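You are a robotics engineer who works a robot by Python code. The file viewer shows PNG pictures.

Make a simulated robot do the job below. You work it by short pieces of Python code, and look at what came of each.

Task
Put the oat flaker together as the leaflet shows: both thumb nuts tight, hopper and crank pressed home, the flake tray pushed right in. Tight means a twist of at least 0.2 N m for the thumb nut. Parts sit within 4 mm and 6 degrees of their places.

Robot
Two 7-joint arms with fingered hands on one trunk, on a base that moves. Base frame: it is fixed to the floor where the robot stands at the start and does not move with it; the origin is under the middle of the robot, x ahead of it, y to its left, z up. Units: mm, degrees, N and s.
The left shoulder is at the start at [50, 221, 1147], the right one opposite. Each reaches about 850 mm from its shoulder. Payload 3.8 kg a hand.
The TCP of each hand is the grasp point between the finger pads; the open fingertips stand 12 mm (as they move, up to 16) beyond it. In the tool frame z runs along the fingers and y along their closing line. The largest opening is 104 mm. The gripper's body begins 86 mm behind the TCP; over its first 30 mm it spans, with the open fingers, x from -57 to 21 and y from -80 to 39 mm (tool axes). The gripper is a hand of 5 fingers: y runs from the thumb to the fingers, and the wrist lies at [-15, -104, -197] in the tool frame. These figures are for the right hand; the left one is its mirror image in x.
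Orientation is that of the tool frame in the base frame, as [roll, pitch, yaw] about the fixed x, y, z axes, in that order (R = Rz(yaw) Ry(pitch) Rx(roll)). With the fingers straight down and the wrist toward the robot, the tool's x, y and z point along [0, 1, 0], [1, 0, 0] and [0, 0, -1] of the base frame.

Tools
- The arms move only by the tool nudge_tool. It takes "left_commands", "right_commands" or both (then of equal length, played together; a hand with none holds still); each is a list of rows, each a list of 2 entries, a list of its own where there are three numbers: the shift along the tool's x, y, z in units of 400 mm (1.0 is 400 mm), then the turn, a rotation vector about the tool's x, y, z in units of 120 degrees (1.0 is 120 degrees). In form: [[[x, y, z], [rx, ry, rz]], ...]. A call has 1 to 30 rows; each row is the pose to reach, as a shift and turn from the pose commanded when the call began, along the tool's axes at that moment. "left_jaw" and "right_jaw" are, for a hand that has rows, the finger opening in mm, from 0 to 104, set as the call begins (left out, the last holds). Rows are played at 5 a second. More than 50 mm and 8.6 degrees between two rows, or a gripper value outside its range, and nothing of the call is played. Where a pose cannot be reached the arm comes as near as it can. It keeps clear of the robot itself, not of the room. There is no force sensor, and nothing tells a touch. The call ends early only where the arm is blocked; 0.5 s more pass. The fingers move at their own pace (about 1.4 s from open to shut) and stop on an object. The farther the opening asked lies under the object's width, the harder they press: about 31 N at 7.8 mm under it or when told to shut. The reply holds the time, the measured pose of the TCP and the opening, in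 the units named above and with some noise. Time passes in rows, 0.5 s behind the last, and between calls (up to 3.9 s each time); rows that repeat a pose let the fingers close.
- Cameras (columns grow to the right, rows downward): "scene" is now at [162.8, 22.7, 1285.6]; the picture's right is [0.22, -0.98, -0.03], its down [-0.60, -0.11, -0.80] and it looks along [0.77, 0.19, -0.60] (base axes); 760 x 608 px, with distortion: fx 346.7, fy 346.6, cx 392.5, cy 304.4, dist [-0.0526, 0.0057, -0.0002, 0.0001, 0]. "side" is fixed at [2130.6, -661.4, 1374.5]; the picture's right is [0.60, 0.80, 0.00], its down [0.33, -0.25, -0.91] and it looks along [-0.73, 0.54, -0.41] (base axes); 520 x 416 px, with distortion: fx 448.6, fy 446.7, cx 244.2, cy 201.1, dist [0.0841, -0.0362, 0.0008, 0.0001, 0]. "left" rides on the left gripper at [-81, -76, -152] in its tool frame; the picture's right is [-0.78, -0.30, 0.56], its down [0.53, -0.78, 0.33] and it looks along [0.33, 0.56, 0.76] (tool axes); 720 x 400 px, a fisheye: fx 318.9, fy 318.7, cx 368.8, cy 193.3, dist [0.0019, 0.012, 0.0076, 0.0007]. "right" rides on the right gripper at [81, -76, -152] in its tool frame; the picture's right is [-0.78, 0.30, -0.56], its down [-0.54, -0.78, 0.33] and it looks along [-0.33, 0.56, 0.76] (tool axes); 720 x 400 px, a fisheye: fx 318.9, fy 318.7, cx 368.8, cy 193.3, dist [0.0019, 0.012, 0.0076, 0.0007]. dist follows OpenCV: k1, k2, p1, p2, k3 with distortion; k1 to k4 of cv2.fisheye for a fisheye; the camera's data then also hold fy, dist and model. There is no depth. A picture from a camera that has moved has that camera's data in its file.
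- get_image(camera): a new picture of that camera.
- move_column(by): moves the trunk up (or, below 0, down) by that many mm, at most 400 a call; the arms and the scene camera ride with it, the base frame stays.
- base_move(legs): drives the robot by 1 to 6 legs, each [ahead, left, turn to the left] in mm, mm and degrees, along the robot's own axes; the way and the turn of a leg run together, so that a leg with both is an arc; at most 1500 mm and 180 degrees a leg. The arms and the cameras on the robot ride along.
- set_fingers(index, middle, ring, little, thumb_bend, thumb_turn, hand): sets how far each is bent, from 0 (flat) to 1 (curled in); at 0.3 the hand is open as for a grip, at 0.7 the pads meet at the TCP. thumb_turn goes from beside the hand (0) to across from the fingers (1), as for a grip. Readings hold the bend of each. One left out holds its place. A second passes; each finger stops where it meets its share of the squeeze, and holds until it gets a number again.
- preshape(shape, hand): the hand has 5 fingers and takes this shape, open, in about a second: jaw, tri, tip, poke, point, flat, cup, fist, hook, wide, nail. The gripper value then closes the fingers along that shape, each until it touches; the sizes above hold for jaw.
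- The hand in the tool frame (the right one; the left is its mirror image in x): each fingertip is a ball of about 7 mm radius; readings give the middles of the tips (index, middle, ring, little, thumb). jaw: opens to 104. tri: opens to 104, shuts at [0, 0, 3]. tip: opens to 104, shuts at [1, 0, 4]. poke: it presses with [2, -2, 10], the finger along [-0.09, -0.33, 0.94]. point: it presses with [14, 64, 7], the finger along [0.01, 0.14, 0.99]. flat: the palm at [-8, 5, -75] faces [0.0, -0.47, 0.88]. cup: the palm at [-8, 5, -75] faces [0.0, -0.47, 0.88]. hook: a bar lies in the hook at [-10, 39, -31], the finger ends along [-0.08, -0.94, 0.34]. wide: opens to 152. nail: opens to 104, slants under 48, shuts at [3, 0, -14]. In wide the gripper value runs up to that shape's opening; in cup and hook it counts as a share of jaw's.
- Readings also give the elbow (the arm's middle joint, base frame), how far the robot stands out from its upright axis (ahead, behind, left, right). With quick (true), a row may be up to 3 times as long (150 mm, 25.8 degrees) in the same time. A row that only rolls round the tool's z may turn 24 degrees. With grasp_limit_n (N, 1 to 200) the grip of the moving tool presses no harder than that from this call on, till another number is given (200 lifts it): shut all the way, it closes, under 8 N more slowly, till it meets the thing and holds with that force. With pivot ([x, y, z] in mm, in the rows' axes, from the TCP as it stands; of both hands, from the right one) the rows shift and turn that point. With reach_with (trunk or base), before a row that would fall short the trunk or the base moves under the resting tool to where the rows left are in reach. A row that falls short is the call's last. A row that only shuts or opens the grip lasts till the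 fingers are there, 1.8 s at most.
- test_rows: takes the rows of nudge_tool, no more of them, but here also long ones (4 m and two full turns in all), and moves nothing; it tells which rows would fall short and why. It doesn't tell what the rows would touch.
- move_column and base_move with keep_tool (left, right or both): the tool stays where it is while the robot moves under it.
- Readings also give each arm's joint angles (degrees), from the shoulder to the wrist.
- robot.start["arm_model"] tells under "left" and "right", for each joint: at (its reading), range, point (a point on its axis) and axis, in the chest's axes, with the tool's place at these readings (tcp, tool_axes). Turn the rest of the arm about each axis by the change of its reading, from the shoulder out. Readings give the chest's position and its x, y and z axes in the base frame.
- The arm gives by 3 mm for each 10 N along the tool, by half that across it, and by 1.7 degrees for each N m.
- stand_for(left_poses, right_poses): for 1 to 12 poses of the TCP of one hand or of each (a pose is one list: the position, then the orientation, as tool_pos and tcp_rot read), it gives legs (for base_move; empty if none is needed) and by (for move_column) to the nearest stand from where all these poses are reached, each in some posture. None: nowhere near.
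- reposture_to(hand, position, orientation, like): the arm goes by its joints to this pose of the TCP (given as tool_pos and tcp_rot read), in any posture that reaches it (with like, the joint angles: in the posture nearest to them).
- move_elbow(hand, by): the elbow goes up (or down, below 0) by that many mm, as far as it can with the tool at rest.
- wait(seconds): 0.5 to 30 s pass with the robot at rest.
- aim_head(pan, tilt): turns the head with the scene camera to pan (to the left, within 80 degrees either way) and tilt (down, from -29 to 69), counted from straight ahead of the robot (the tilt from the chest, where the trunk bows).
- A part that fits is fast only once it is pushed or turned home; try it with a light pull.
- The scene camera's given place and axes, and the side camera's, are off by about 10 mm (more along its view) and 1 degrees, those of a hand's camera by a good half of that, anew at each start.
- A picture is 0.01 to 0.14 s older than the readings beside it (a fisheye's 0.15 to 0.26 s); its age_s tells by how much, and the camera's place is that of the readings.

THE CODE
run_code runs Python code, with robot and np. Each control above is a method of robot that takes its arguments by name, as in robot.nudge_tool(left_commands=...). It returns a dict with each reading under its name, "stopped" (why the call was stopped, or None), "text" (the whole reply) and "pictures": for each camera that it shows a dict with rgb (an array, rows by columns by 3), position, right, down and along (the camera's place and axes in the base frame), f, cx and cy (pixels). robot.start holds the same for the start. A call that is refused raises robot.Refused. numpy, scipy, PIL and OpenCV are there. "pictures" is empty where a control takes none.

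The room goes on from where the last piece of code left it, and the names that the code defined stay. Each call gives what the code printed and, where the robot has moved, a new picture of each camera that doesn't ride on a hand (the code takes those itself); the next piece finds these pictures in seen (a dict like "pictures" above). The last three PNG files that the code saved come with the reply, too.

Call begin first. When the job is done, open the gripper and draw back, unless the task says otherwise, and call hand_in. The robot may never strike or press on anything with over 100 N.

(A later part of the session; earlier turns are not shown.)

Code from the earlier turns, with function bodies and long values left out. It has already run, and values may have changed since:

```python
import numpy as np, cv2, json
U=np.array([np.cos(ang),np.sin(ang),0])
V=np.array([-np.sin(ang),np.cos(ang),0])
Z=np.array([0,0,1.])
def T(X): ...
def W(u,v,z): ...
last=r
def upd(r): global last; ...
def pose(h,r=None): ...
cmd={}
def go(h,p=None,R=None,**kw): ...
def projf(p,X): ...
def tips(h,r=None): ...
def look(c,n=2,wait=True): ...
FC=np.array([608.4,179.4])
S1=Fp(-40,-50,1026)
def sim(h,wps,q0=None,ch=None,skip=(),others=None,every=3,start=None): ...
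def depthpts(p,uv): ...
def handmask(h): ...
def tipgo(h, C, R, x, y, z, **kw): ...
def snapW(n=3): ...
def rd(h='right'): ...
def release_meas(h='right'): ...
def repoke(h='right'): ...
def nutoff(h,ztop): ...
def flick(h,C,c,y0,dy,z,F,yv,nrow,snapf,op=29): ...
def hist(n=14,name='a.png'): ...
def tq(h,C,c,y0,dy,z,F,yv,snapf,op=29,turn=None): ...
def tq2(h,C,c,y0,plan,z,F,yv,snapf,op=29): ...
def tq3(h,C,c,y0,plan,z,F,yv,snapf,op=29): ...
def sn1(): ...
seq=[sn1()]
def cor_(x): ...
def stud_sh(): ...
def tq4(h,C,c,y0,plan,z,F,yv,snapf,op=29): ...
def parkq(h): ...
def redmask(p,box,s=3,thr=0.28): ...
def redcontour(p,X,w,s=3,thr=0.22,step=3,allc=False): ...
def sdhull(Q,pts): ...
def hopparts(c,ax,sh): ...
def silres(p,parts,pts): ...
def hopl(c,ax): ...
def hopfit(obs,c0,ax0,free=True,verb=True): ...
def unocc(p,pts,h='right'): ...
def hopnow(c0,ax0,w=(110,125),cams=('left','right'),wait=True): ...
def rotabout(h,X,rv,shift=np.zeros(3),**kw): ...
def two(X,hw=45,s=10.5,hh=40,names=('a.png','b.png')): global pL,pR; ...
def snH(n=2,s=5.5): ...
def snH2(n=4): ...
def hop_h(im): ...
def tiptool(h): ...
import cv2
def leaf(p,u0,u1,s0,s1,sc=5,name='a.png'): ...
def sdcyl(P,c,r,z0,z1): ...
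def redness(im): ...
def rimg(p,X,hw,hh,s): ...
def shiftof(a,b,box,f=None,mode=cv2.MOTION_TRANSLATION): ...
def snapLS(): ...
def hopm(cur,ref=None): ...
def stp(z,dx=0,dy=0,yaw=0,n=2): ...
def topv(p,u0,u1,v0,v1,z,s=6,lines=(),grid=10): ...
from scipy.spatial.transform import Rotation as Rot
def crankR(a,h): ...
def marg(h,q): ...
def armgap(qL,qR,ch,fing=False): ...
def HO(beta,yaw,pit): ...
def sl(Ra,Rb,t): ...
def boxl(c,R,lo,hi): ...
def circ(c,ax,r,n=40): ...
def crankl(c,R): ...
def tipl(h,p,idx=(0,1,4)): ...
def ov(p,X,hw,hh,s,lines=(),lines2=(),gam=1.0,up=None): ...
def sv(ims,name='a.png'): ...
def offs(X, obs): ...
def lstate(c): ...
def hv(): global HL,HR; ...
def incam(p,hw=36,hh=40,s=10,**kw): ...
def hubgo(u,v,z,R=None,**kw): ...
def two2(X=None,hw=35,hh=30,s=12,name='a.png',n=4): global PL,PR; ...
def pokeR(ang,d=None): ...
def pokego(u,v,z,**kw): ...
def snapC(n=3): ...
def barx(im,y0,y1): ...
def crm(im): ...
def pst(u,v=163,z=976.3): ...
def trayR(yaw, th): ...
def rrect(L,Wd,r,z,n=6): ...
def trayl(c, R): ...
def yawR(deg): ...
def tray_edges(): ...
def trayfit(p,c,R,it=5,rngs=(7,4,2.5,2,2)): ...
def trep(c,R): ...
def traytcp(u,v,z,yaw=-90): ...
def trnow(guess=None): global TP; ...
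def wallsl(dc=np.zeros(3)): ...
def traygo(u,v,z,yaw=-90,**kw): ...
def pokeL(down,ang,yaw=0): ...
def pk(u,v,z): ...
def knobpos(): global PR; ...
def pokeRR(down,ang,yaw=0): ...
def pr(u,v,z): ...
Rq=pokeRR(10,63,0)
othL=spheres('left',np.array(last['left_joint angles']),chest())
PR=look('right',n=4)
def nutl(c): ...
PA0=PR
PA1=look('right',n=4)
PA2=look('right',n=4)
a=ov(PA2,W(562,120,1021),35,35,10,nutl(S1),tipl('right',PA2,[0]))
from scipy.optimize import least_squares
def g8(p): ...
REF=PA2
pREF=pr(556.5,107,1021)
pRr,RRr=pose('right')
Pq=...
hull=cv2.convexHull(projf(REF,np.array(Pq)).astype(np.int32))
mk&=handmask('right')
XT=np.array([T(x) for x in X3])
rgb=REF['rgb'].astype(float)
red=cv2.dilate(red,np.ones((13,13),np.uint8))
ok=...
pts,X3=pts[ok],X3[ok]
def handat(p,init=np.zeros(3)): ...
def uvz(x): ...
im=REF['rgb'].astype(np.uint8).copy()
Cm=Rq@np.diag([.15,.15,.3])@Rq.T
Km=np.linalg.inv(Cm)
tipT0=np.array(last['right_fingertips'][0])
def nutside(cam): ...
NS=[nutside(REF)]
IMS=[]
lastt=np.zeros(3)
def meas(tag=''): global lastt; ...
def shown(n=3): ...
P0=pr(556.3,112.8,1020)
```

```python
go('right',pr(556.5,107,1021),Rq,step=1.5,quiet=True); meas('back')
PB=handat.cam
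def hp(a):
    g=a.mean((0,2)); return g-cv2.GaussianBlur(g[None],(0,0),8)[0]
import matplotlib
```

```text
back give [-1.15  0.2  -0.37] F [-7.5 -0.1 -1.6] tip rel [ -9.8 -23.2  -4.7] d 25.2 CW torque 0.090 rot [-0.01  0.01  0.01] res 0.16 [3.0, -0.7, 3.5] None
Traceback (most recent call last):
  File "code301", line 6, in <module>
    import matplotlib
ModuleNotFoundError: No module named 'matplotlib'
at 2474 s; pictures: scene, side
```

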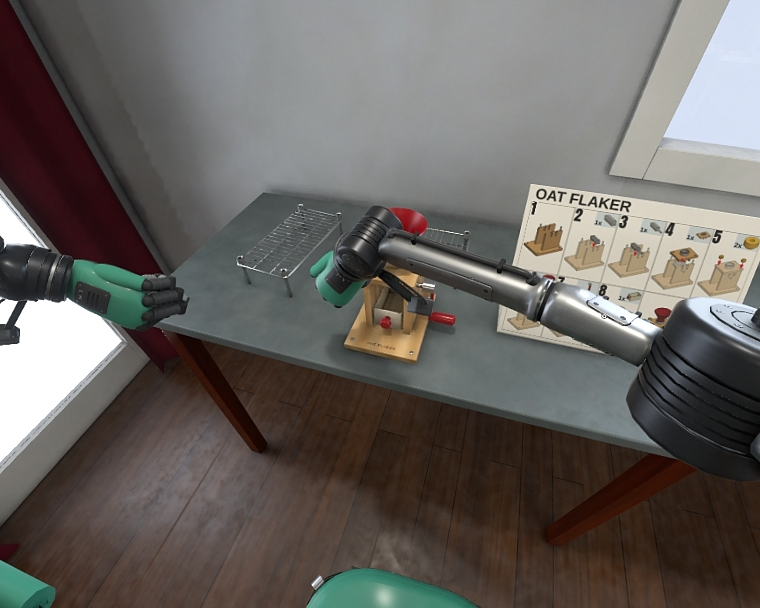

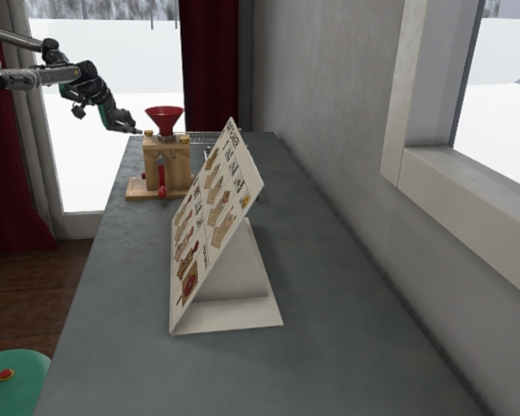

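```python
def plot(curves,Wd=1300,H=90,sc=6):
    im=np.full((H*len(curves),Wd,3),255,np.uint8)
    for i,c in enumerate(curves):
        x=np.linspace(0,Wd-1,len(c)); y=H*i+H/2-c*sc
        cv2.polylines(im,[np.c_[x,y].astype(np.int32)],False,(0,0,0),1,cv2.LINE_AA)
    for k in range(0,len(curves[0]),20): cv2.line(im,(int(k*(Wd-1)/(len(curves[0])-1)),0),(int(k*(Wd-1)/(len(curves[0])-1)),im.shape[0]),(200,200,255),1)
    return im
sv(plot([hp(a) for a in NS]),'a.png')
sv([ov(c_,S1-6*Z,18,16,18) for c_ in (REF,PB)],'b.png')
print(len(seq),seq[-1].shape)
sv([np.clip(a,0,255).astype(np.uint8) for a in seq[-3:]],'c.png')
```

```text
20 (400, 400, 3)
at 2474 s; pictures: a.png, b.png, c.png
```

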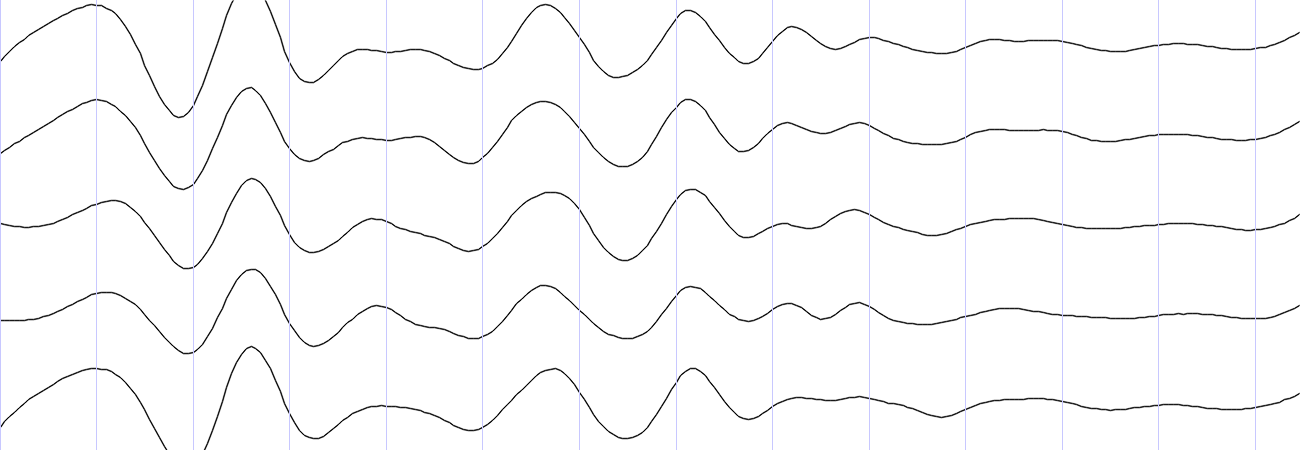

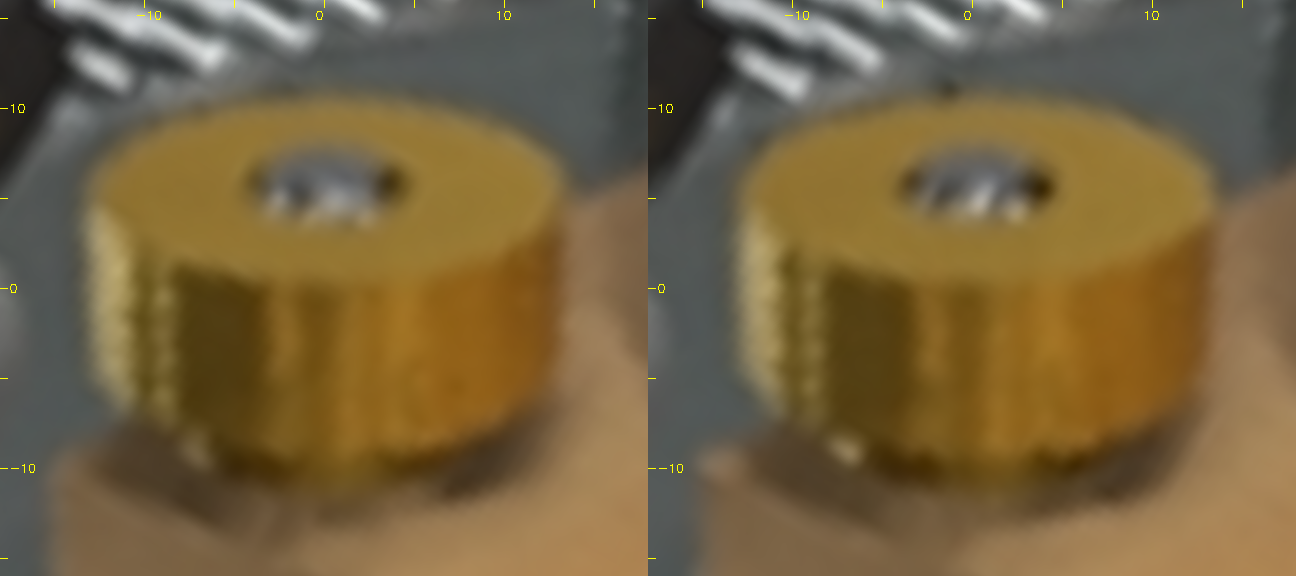

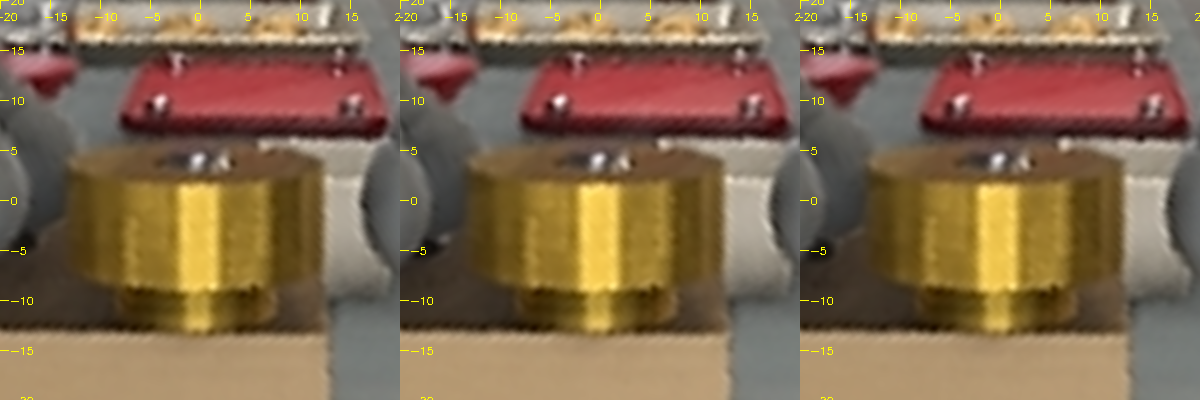

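```python
Rq=pokeRR(0,60,0); Cm=Rq@np.diag([.15,.15,.3])@Rq.T; Km=np.linalg.inv(Cm)
sim('right',[(pr(562,95,1021),Rq),(pr(562,118,1021),Rq)],others=othL,every=2)
go('right',pr(558,95,1021),cmd['right'][1],step=6,quiet=True)
go('right',pr(562,95,1021),Rq,step=6,quiet=True)
go('right',pr(562,105,1021),Rq,step=2)
def setref():
    global REF,pREF,pRr,RRr,pts,X3,lastt,NS,IMS
    upd(robot.wait(seconds=1.5))
    REF=look('right',n=5); pREF=cmd['right'][0].copy(); pRr,RRr=pose('right')
    mk=np.zeros((400,720),np.uint8)
    hull=cv2.convexHull(projf(REF,np.array(Pq)).astype(np.int32)); cv2.fillConvexPoly(mk,hull,255); mk=cv2.dilate(mk,np.ones((9,9),np.uint8)); mk&=handmask('right')
    pts=cv2.goodFeaturesToTrack(g8(REF),120,0.008,5,mask=mk).reshape(-1,2); X3=depthpts(REF,pts); XT=np.array([T(x) for x in X3])
    rgb=REF['rgb'].astype(float); red=((rgb[...,0]>1.9*rgb[...,1])&(rgb[...,0]>60)).astype(np.uint8); red=cv2.dilate(red,np.ones((13,13),np.uint8))
    ok=np.array([not red[int(y),int(x)] for x,y in pts])&~((abs(XT[:,0]-FC[0])<33)&(abs(XT[:,1]-116.4)<1)&(XT[:,2]<995))&(np.linalg.norm(pts-projf(REF,(S1-6*Z)[None])[0],axis=1)>26)
    pts,X3=pts[ok],X3[ok]; lastt=np.zeros(3); NS=[nutside(REF)]; IMS=[]; print('features',len(pts))
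setref()
meas('ref')
go('right',pr(562,107,1021),Rq,step=2,quiet=True); meas('107')
go('right',pr(562,109,1021),Rq,step=2,quiet=True); meas('109')
shown()
```

```text
0 [ 559.   98. 1024.] [ 71.  -4. -89.  68.  44. -48. -75.] 0.0 (6, 'flaker', 'finger') 161 elb [ 947. -152. 1222.]
2 [ 562.  115. 1023.] [ 70.  -4. -90.  67.  37. -44. -73.] 0.0 (-3, 'hopper', 'finger') 172 elb [ 950. -153. 1215.]
right T [ 562.31  101.84 1023.3 ] err [ 0.37 -0.62 -0.03] aerr 0.2 open 0.0 q [71.4, -2.8, -92.7, 70.9, 35.6, -45.6, -67.9]
features 81
ref give [-0.01 -0.    0.02] F [-0.1 -0.   0.1] tip rel [ -4.3 -24.3  -5.3] d 24.6 CW torque 0.001 rot [-0.01  0.   -0.  ] res 0.02 [3.0, -0.7, 3.5] None
107 give [-0.4   0.38  0.55] F [-2.6  1.8  3.9] tip rel [ -3.9 -22.7  -5.9] d 23.0 CW torque 0.037 rot [-0.01 -0.04 -0.07] res 0.12 [3.0, -0.7, 3.5] None
109 give [ 0.33  0.62 -0.29] F [ 2.5  2.2 -1.3] tip rel [ -4.6 -20.9  -5. ] d 21.4 CW torque -0.026 rot [ 0.04 -0.01 -0.01] res 0.11 [3.0, -0.7, 3.5] None
at 2482 s; pictures: scene, side, a.png
```

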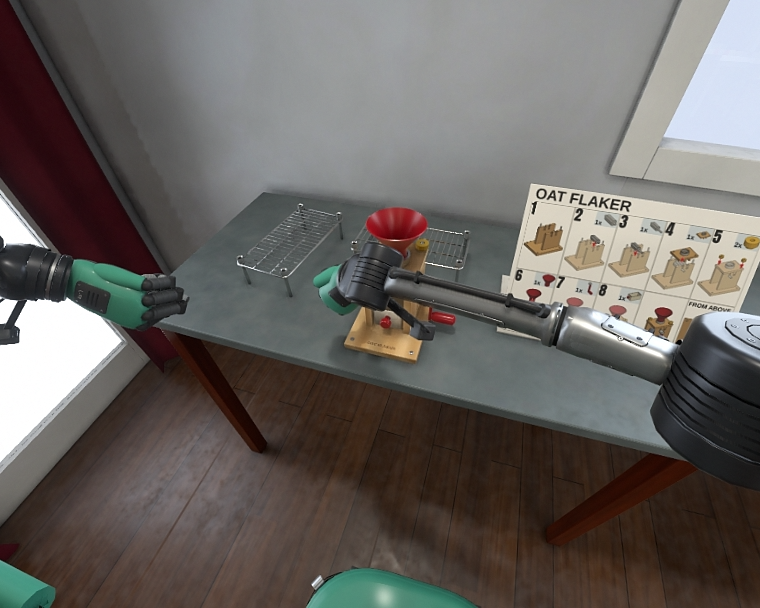

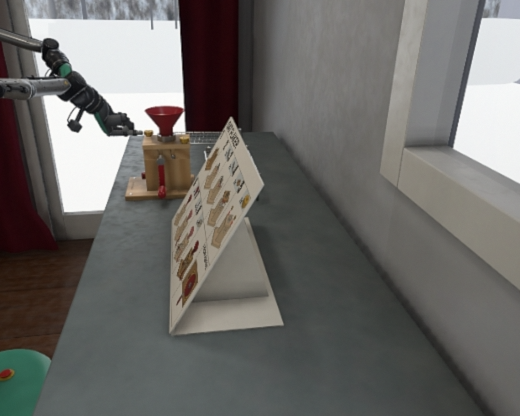

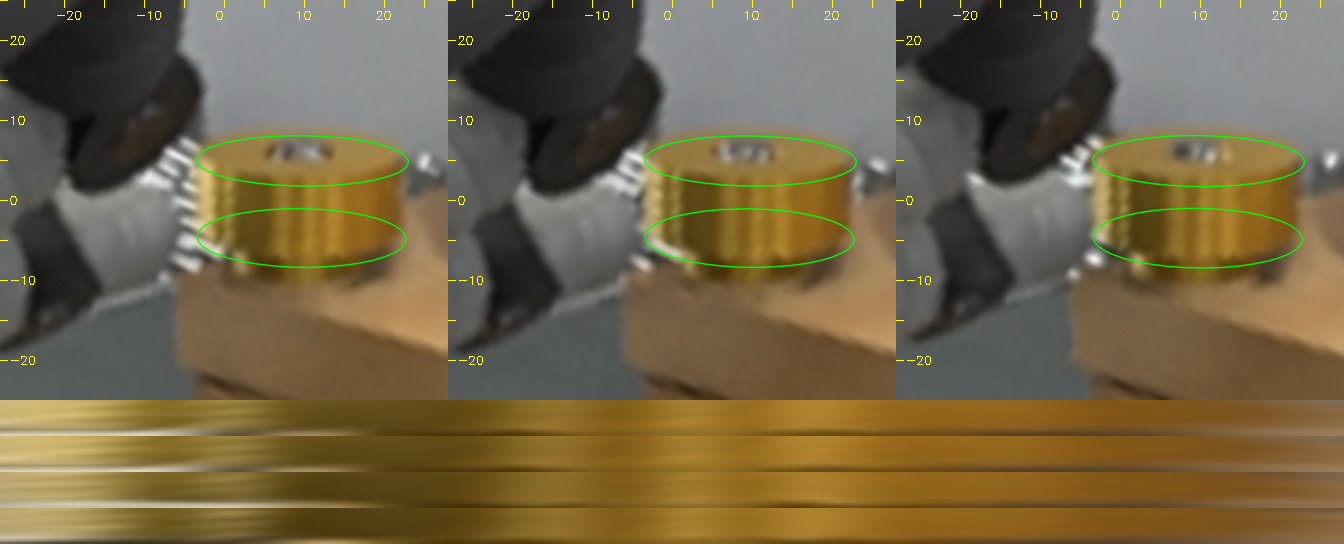

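```python
_meas=meas
def meas(tag=''):
    global lastt
    p=look('right',n=4); t_,r_,e_=handat(p,lastt); lastt=t_
    give=(cmd['right'][0]-pREF)-t_; F=Km@give
    tipn=pRr+t_+Rot.from_rotvec(np.radians(r_)).as_matrix()@RRr@np.array(last['right_fingertips'][0])
    rel_=uvz(tipn-S1); n=rel_[:2]/np.linalg.norm(rel_[:2]); Fu=uvz(F); tq_=-(13.2*(n[0]*Fu[1]-n[1]*Fu[0]))/1000
    print(tag,'give',uvz(give),'F',Fu.round(1),'tip rel',rel_.round(1),'d',round(np.linalg.norm(rel_[:2]),1),'CW torque %.3f'%tq_,'rot',r_,'res %.2f'%e_,last['right_fingertips'][0],last['stopped'])
    NS.append(nutside(handat.cam)); IMS.append(ov(handat.cam,W(562,122,1021),28,25,8,nutl(S1)))
    return rel_,Fu,tq_
P0=pr(561.6,111,1022)
go('right',P0-1.5*V,Rq,step=2,quiet=True)
for F_ in (8,16,24):
    go('right',P0+Cm@V*F_,Rq,step=1,quiet=True); rel_,Fu,tq_=meas(F_)
    if rel_[0]<-9 or rel_[0]>-2 or rel_[2]<-8.5 or last['stopped']: break
shown()
```

```text
8 give [ 0.35  0.23 -0.78] F [ 2.6  0.3 -4.8] tip rel [ -6.3 -17.4  -3.9] d 18.5 CW torque -0.031 rot [-0.04  0.03 -0.01] res 0.27 [2.3, 0.4, 2.6] None
16 give [ 0.55  1.37 -0.39] F [ 4.4  5.  -1.3] tip rel [ -7.6 -16.3  -5.3] d 18.0 CW torque -0.025 rot [-0.04 -0.02 -0.03] res 0.18 [2.0, 1.4, 2.9] None
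24 give [ 0.76  2.06 -0.98] F [ 6.1  7.1 -4.4] tip rel [ -7.8 -14.7  -5.7] d 16.7 CW torque -0.028 rot [-0.11 -0.02  0.01] res 0.27 [2.6, 1.8, 3.1] None
at 2487 s; pictures: scene, side, a.png
```

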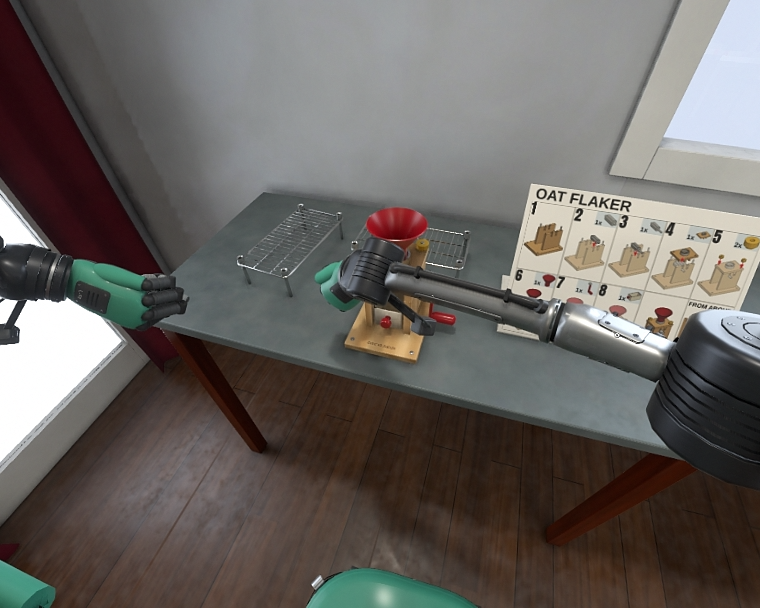

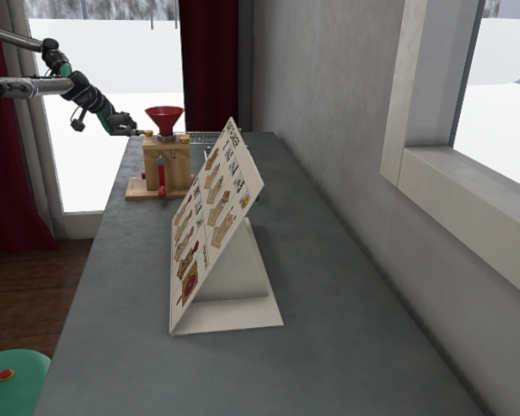

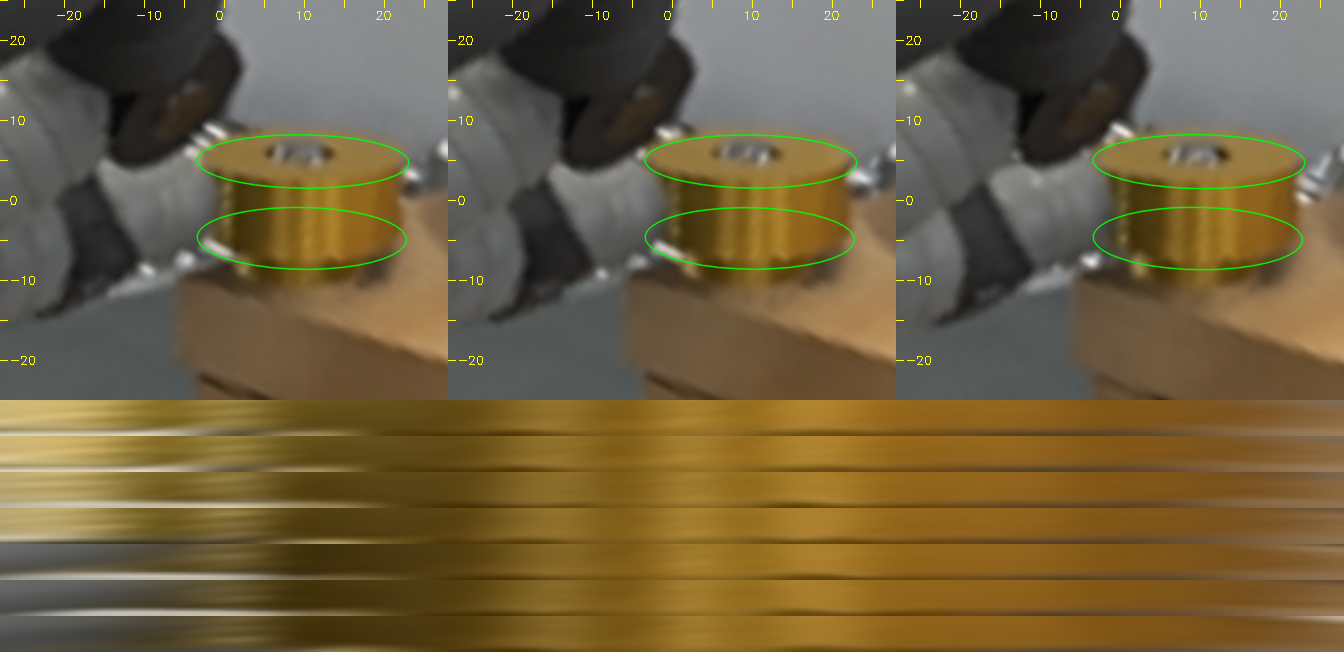

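```python
for F_ in (31,38,45,52):
    go('right',P0+Cm@V*F_,Rq,step=1,quiet=True); rel_,Fu,tq_=meas(F_)
    if rel_[0]<-11 or rel_[0]>-2 or rel_[2]<-9 or last['stopped'] or Fu[1]>35: break
shown()
```

```text
31 give [ 1.45  3.85 -0.55] F [11.5 14.5 -0. ] tip rel [ -8.7 -14.3  -5.2] d 16.8 CW torque -0.030 rot [-0.05 -0.01  0.15] res 0.26 [1.7, 0.9, 2.9] None
38 give [ 2.56  5.01 -0.45] F [19.3 19.4  1.5] tip rel [ -9.4 -13.2  -5.6] d 16.3 CW torque -0.059 rot [-0.07  0.02  0.14] res 0.23 [2.1, 0.5, 3.1] None
45 give [ 2.32  5.79 -1.74] F [18.3 21.  -5.9] tip rel [ -9.6 -12.7  -5.4] d 16.0 CW torque -0.026 rot [-0.09  0.1   0.24] res 0.23 [2.4, 1.4, 2.7] None
52 give [ 2.99  6.67 -1.52] F [23.1 24.8 -3.7] tip rel [-11.2 -10.3  -6.3] d 15.2 CW torque 0.034 rot [-0.05  0.17  0.28] res 0.23 [2.0, 1.7, 4.2] None
at 2493 s; pictures: scene, side, a.png
```

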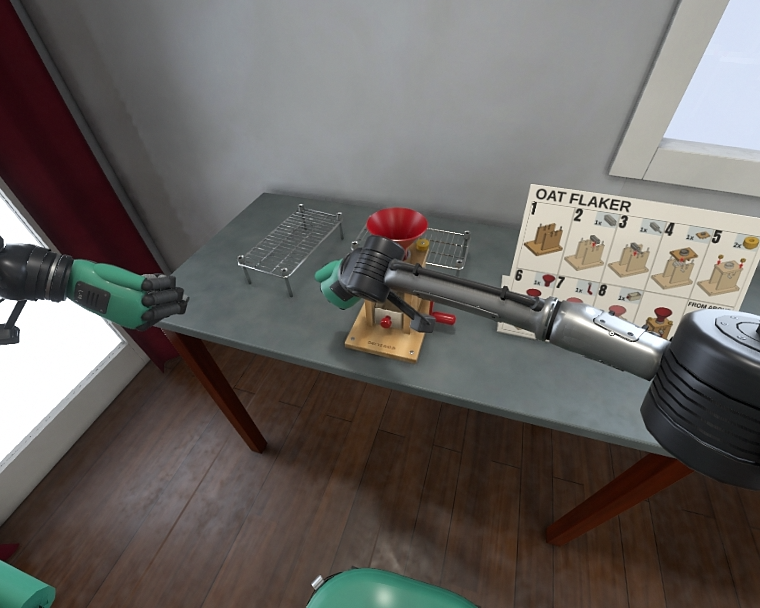

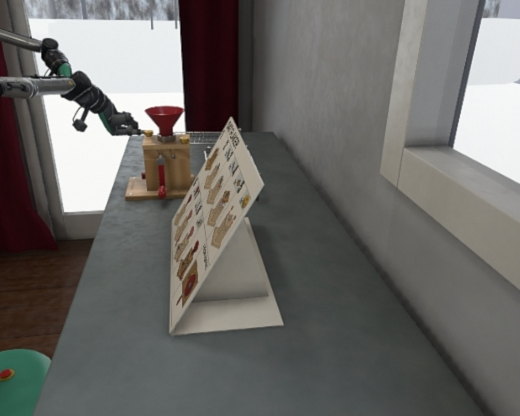

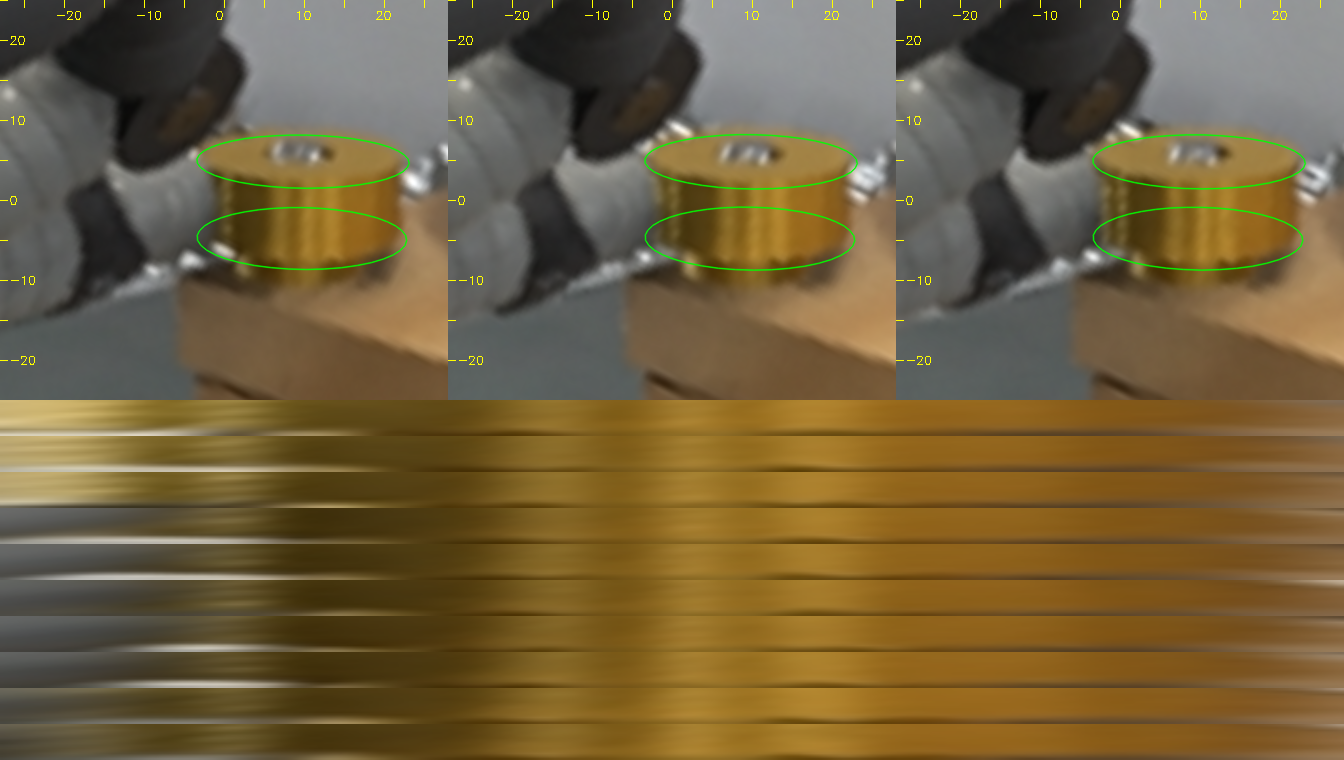

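```python
upd(robot.wait(seconds=3)); rel_,Fu,tq_=meas('rest')
tg=-0.72*U+0.69*V
go('right',cmd['right'][0]+3*tg,Rq,step=3,quiet=True); rel_,Fu,tq_=meas('drag')
upd(robot.wait(seconds=2)); rel_,Fu,tq_=meas('rest')
pn=pREF+lastt
go('right',pn-4*(0.8*U+0.6*V),Rq,step=3,quiet=True); meas('off')
shown(4)
```

```text
rest give [ 3.14  5.85 -1.58] F [23.7 21.8 -4.9] tip rel [-12.5 -10.   -7.6] d 16.0 CW torque 0.028 rot [-0.01  0.17  0.27] res 0.27 [2.1, 3.6, 4.3] None
drag give [ 2.64  6.37 -1.42] F [20.7 23.6 -3.3] tip rel [-14.1  -8.5  -7.8] d 16.5 CW torque 0.127 rot [-0.16  0.16  0.28] res 0.34 [2.1, 3.6, 4.3] None
rest give [ 2.73  6.2  -1.24] F [21.2 23.2 -2.4] tip rel [-14.2  -8.3  -8. ] d 16.5 CW torque 0.123 rot [-0.09  0.16  0.24] res 0.30 [2.1, 3.6, 4.3] None
off give [-0.07  0.74  1.03] F [-0.2  3.7  7.3] tip rel [-14.3 -11.5  -5.2] d 18.4 CW torque 0.040 rot [ 0.02 -0.03  0.08] res 0.48 [1.9, -1.0, 2.6] None
at 2502 s; pictures: scene, side, a.png
```

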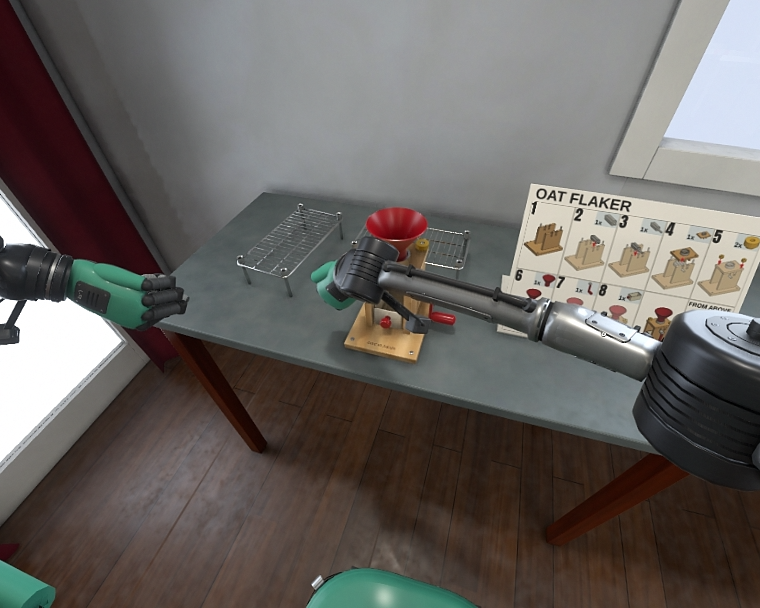

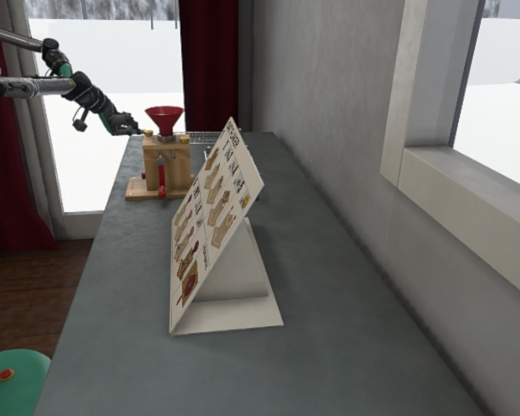

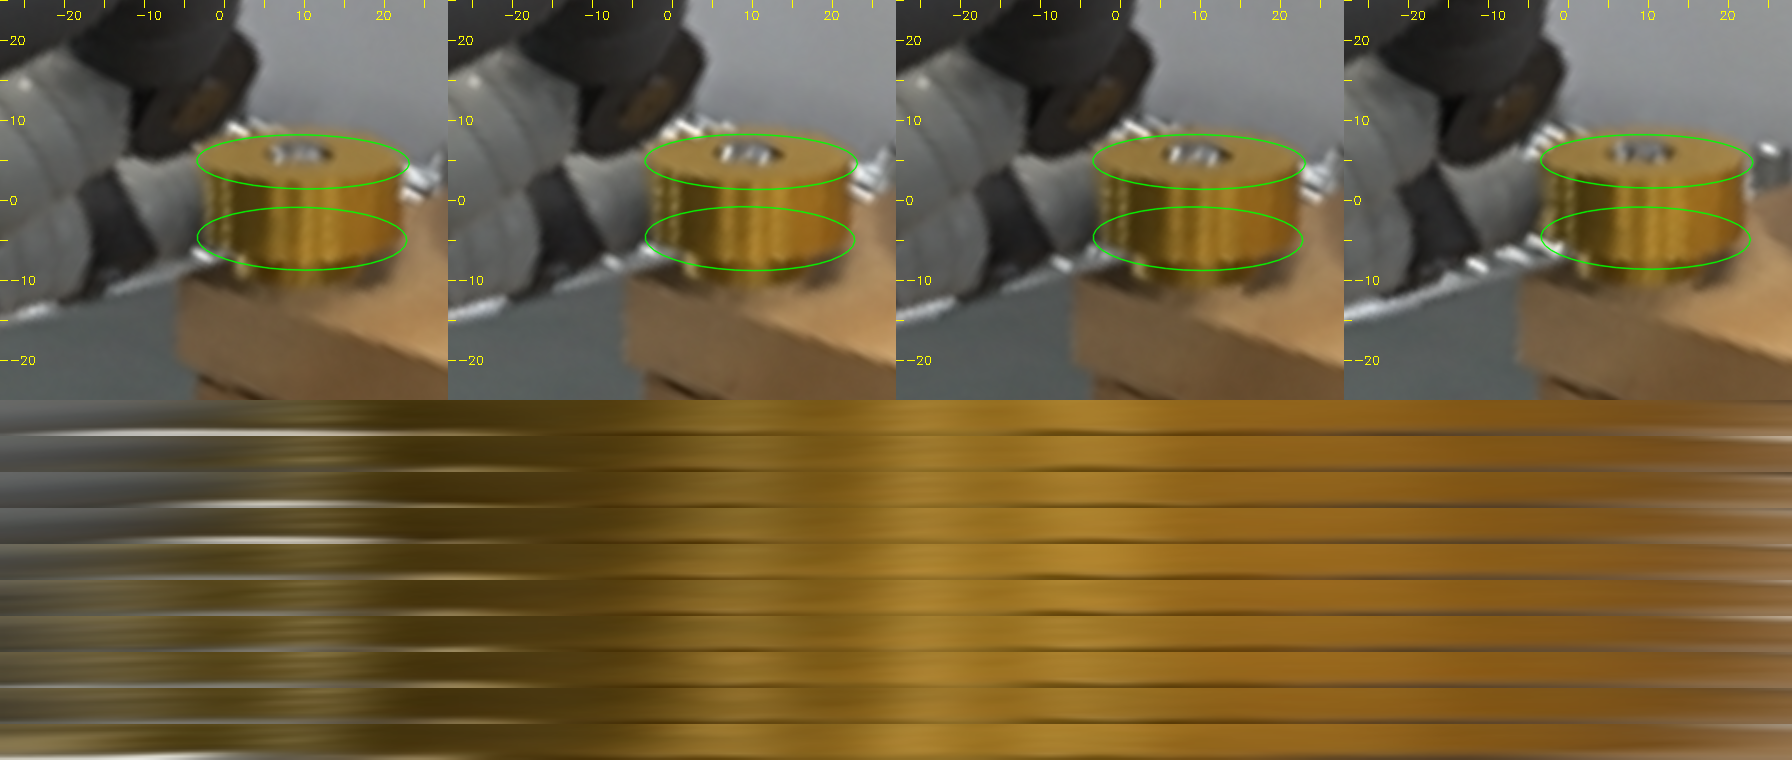

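```python
go('right',pr(548,100,1021),Rq,step=4,quiet=True)
go('right',pr(556,95,1015),Rq,step=6,quiet=True)
go('right',pr(585,97,1006),Rq,step=8,quiet=True)
go('right',pr(585,103,1006),Rq,step=2)
setref()
def measL(tag=''):
    global lastt
    p=look('right',n=4); t_,r_,e_=handat(p,lastt); lastt=t_
    give=(cmd['right'][0]-pREF)-t_; F=Km@give
    tipn=pRr+t_+Rot.from_rotvec(np.radians(r_)).as_matrix()@RRr@np.array(last['right_fingertips'][0])
    print(tag,'give',uvz(give),'F',uvz(F).round(1),'tip',T(tipn).round(1),'rot',r_,'res %.2f'%e_,last['right_fingertips'][0],last['stopped'])
    IMS.append(ov(handat.cam,W(585,113,1006),28,25,8)); return T(tipn),uvz(F)
measL('ref')
sv(IMS,'a.png'); sv(REF['rgb'].astype(np.uint8),'b.png')
```

```text
right T [ 583.4    99.43 1008.8 ] err [-1.5  -0.05  0.47] aerr 0.3 open 0.0 q [69.8, 1.5, -93.2, 75.0, 33.3, -44.8, -67.0]
features 85
ref give [-0.17  0.2  -0.17] F [-1.   0.5 -0.9] tip [ 585.1  101.3 1005.8] rot [0.02 0.04 0.07] res 0.21 [2.8, 0.7, 2.7] None
at 2508 s; pictures: scene, side, a.png, b.png
```

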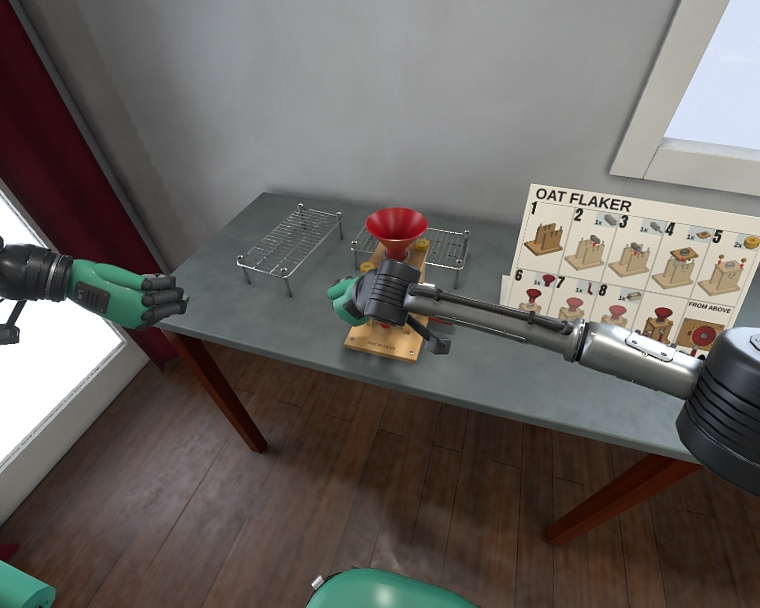

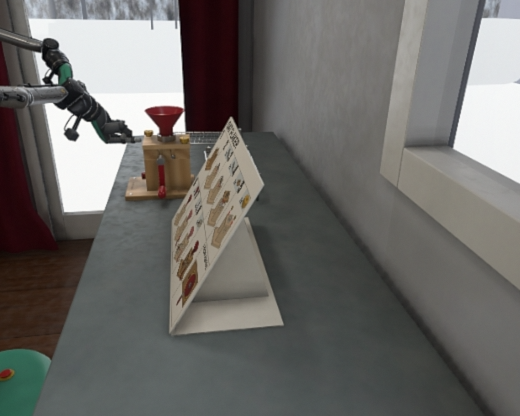

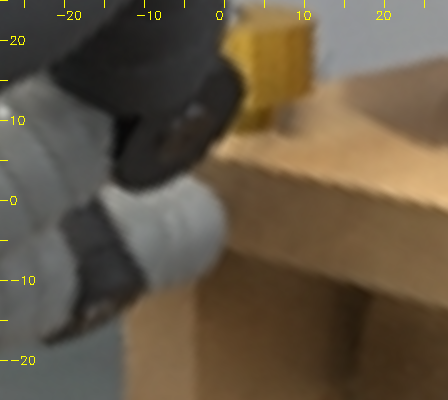

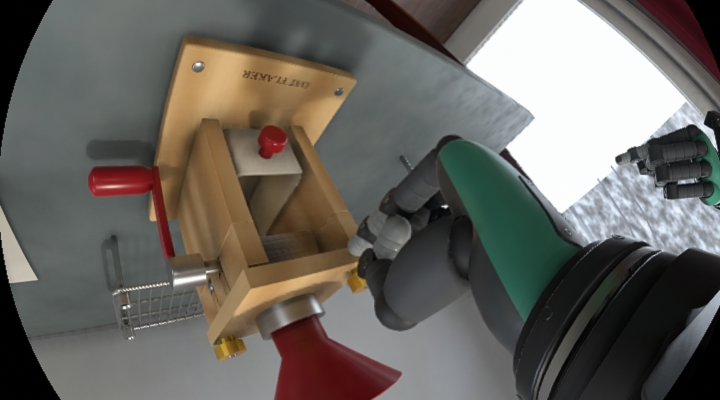

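```python
P0=pr(585,109.5,1006.5)
for F_ in (0,12,24,34):
    go('right',P0+Cm@V*F_,Rq,step=1.5,quiet=True); tp_,Fu=measL(F_)
    if abs(tp_[2]-1005.5)>4 or last['stopped']: break
else:
    P1=cmd['right'][0].copy()
    for du in (3,6,9,6,3,0,-3):
        go('right',P1+du*U,Rq,step=1.5,quiet=True); tp_,Fu=measL('du %d'%du)
        if abs(tp_[2]-1005.5)>4.5 or last['stopped']: break
go('right',pREF+lastt-8*V,Rq,step=3,quiet=True); measL('off')
sv(np.vstack([np.hstack(IMS[i:i+4]) for i in range(1,len(IMS)-3,4)]),'a.png')
```

```text
0 give [-0.35 -0.34 -0.05] F [-2.4 -1.5 -0.6] tip [ 585.2  108.3 1006.2] rot [-0.06 -0.07 -0.1 ] res 0.24 [2.8, 0.7, 2.7] None
12 give [0.39 1.52 0.18] F [3.3 6.  2.6] tip [ 584.7  110.3 1006.4] rot [-0.1   0.02 -0.01] res 0.16 [2.5, -0.4, 2.8] None
24 give [-0.08  5.58 -1.11] F [ 2.3 19.7 -1.7] tip [ 583.2  109.9 1005.5] rot [-0.21  0.08  0.1 ] res 0.28 [2.3, 1.8, 3.8] None
34 give [ 0.87  8.24 -0.65] F [ 9.8 30.5  3.6] tip [ 582.5  110.  1006.9] rot [-0.37  0.16  0.22] res 0.18 [1.1, -0.1, 2.9] None
du 3 give [ 3.63  8.3  -0.63] F [28.  32.   3.4] tip [ 583.4  108.6 1005. ] rot [-0.25  0.21  0.33] res 0.24 [3.0, 1.2, 2.2] None
du 6 give [ 3.44  8.71 -0.45] F [26.9 33.6  5. ] tip [ 593.3  108.6 1009.3] rot [-0.16  0.28  0.37] res 0.49 [5.1, -6.3, 0.1] None
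du 9 give [ 2.5   8.89 -0.32] F [20.8 34.   6.1] tip [ 595.6  109.3 1010.6] rot [-0.01  0.16  0.12] res 0.43 [2.9, -6.5, 0.8] None
off give [-0.44  0.18  0.26] F [-2.9  0.7  1.9] tip [ 590.3  101.5 1005.9] rot [-0.07 -0.01 -0.11] res 0.29 [1.4, 0.1, 3.4] None
at 2521 s; pictures: scene, side, a.png
```

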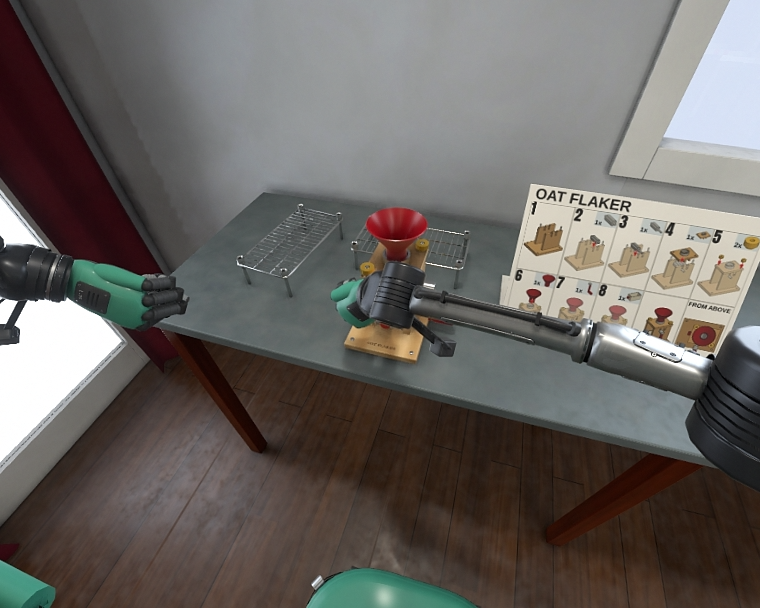

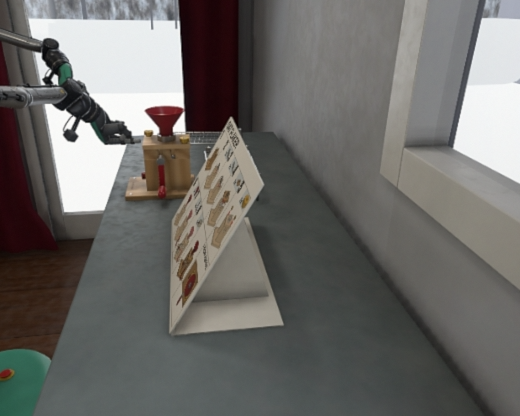

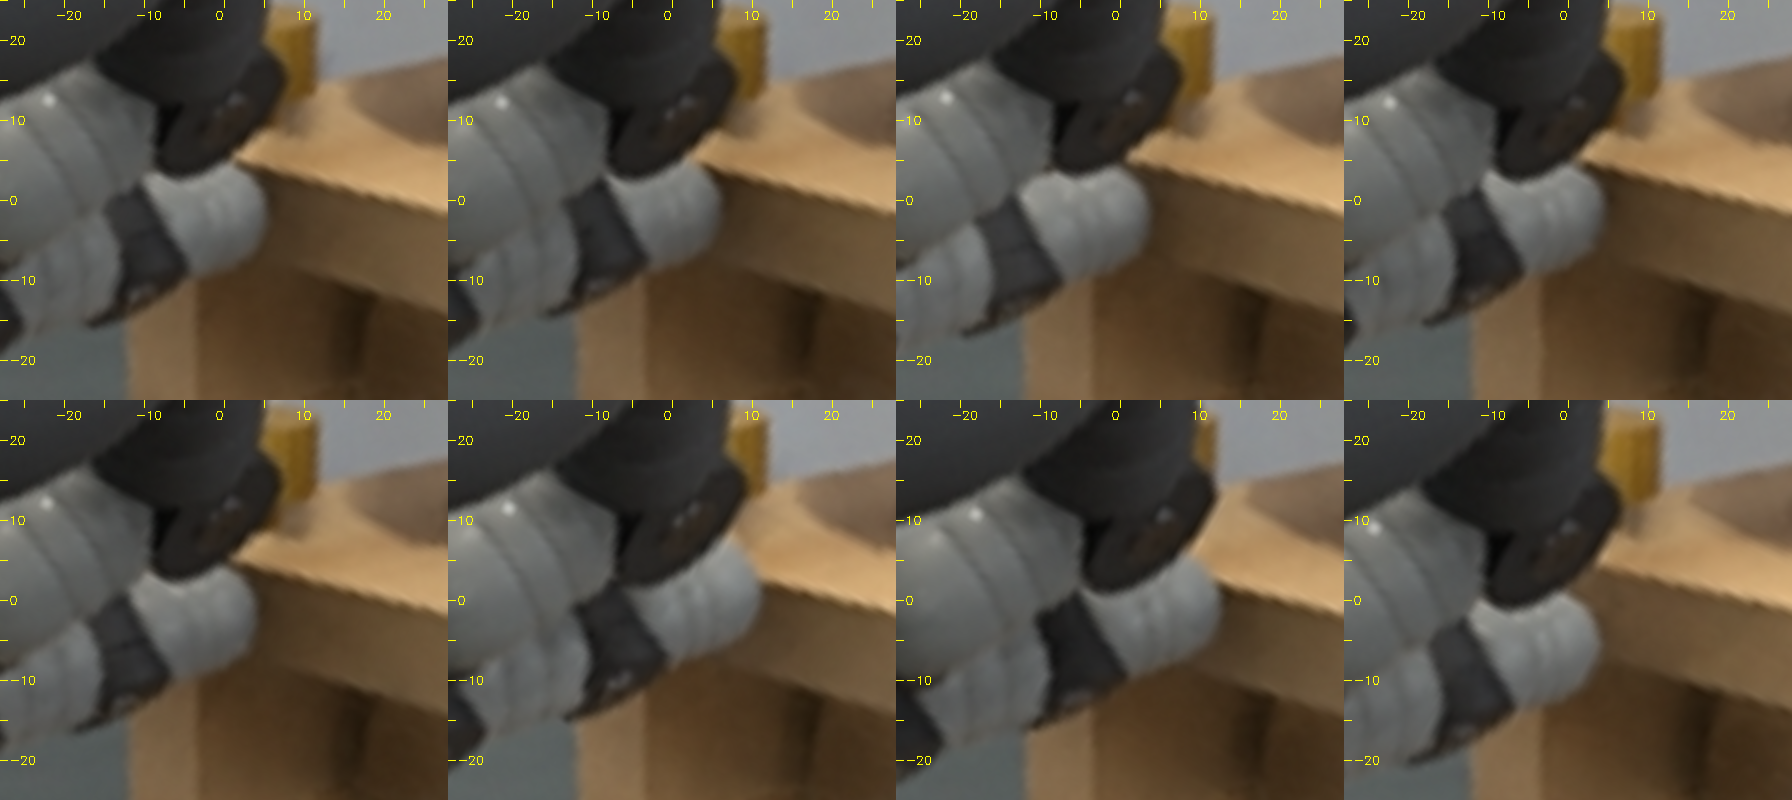

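```python
IMS=[]
P0=pr(590,109.5,1006.5)
go('right',P0-3*V,Rq,step=3,quiet=True)
for F_ in (0,17,34):
    go('right',P0+Cm@V*F_,Rq,step=1.5,quiet=True); tp_,Fu=measL(F_)
    if abs(tp_[2]-1005.5)>4 or last['stopped']: break
else:
    P1=cmd['right'][0].copy()
    for du in (-2,-4,-6,-8,-10):
        go('right',P1+du*U,Rq,step=1.5,quiet=True); tp_,Fu=measL('du %d'%du)
        if abs(tp_[2]-1005.5)>4.5 or last['stopped']: break
go('right',pREF+lastt-8*V,Rq,step=3,quiet=True); measL('off')
sv(np.vstack([np.hstack(IMS[i:i+4]) for i in range(0,len(IMS)-3,4)]),'a.png')
```

```text
0 give [-0.65  1.18  0.28] F [-3.8  4.3  3. ] tip [ 589.8  107.8 1007. ] rot [0.06 0.03 0.04] res 0.51 [1.4, 0.1, 3.4] None
17 give [-1.27  3.96  0.16] F [-6.5 14.3  5. ] tip [ 590.   109.8 1006.4] rot [0.1  0.12 0.01] res 0.50 [1.4, 0.1, 3.4] None
34 give [-0.39  7.64  0.32] F [ 1.  28.5  9.4] tip [ 591.4  110.5 1007.3] rot [-0.12  0.23  0.19] res 0.53 [2.3, -2.7, 2.0] None
du -2 give [-1.43  7.81  0.53] F [-5.8 28.9 11.1] tip [ 588.6  110.2 1005.7] rot [-0.07  0.23  0.13] res 0.47 [1.8, -0.5, 2.6] None
du -4 give [-0.83  8.26  0.05] F [-1.5 30.4  8.3] tip [ 582.9  110.1 1003.3] rot [-0.21  0.19  0.27] res 0.21 [1.3, 3.3, 4.3] None
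du -6 give [-0.52  7.35  1.45] F [-0.2 28.5 16.4] tip [ 582.1  110.4 1003.7] rot [-0.32  0.13  0.15] res 0.18 [1.3, 1.3, 2.9] None
du -8 give [-1.8   7.63  0.76] F [-8.3 28.3 12.4] tip [ 582.4  110.8 1004.9] rot [-0.25  0.17  0.2 ] res 0.28 [1.7, 0.1, 3.3] None
du -10 give [-1.92  8.03 -0.24] F [-8.8 28.7  6.5] tip [ 580.   109.7 1004.1] rot [-0.33  0.09  0.18] res 0.19 [2.5, 1.9, 3.2] None
off give [-0.79  0.16  0.16] F [-5.2  0.4  1.3] tip [ 581.   101.8 1005.2] rot [-0.04  0.    0.05] res 0.16 [1.8, 0.8, 3.1] None
at 2535 s; pictures: scene, side, a.png
```

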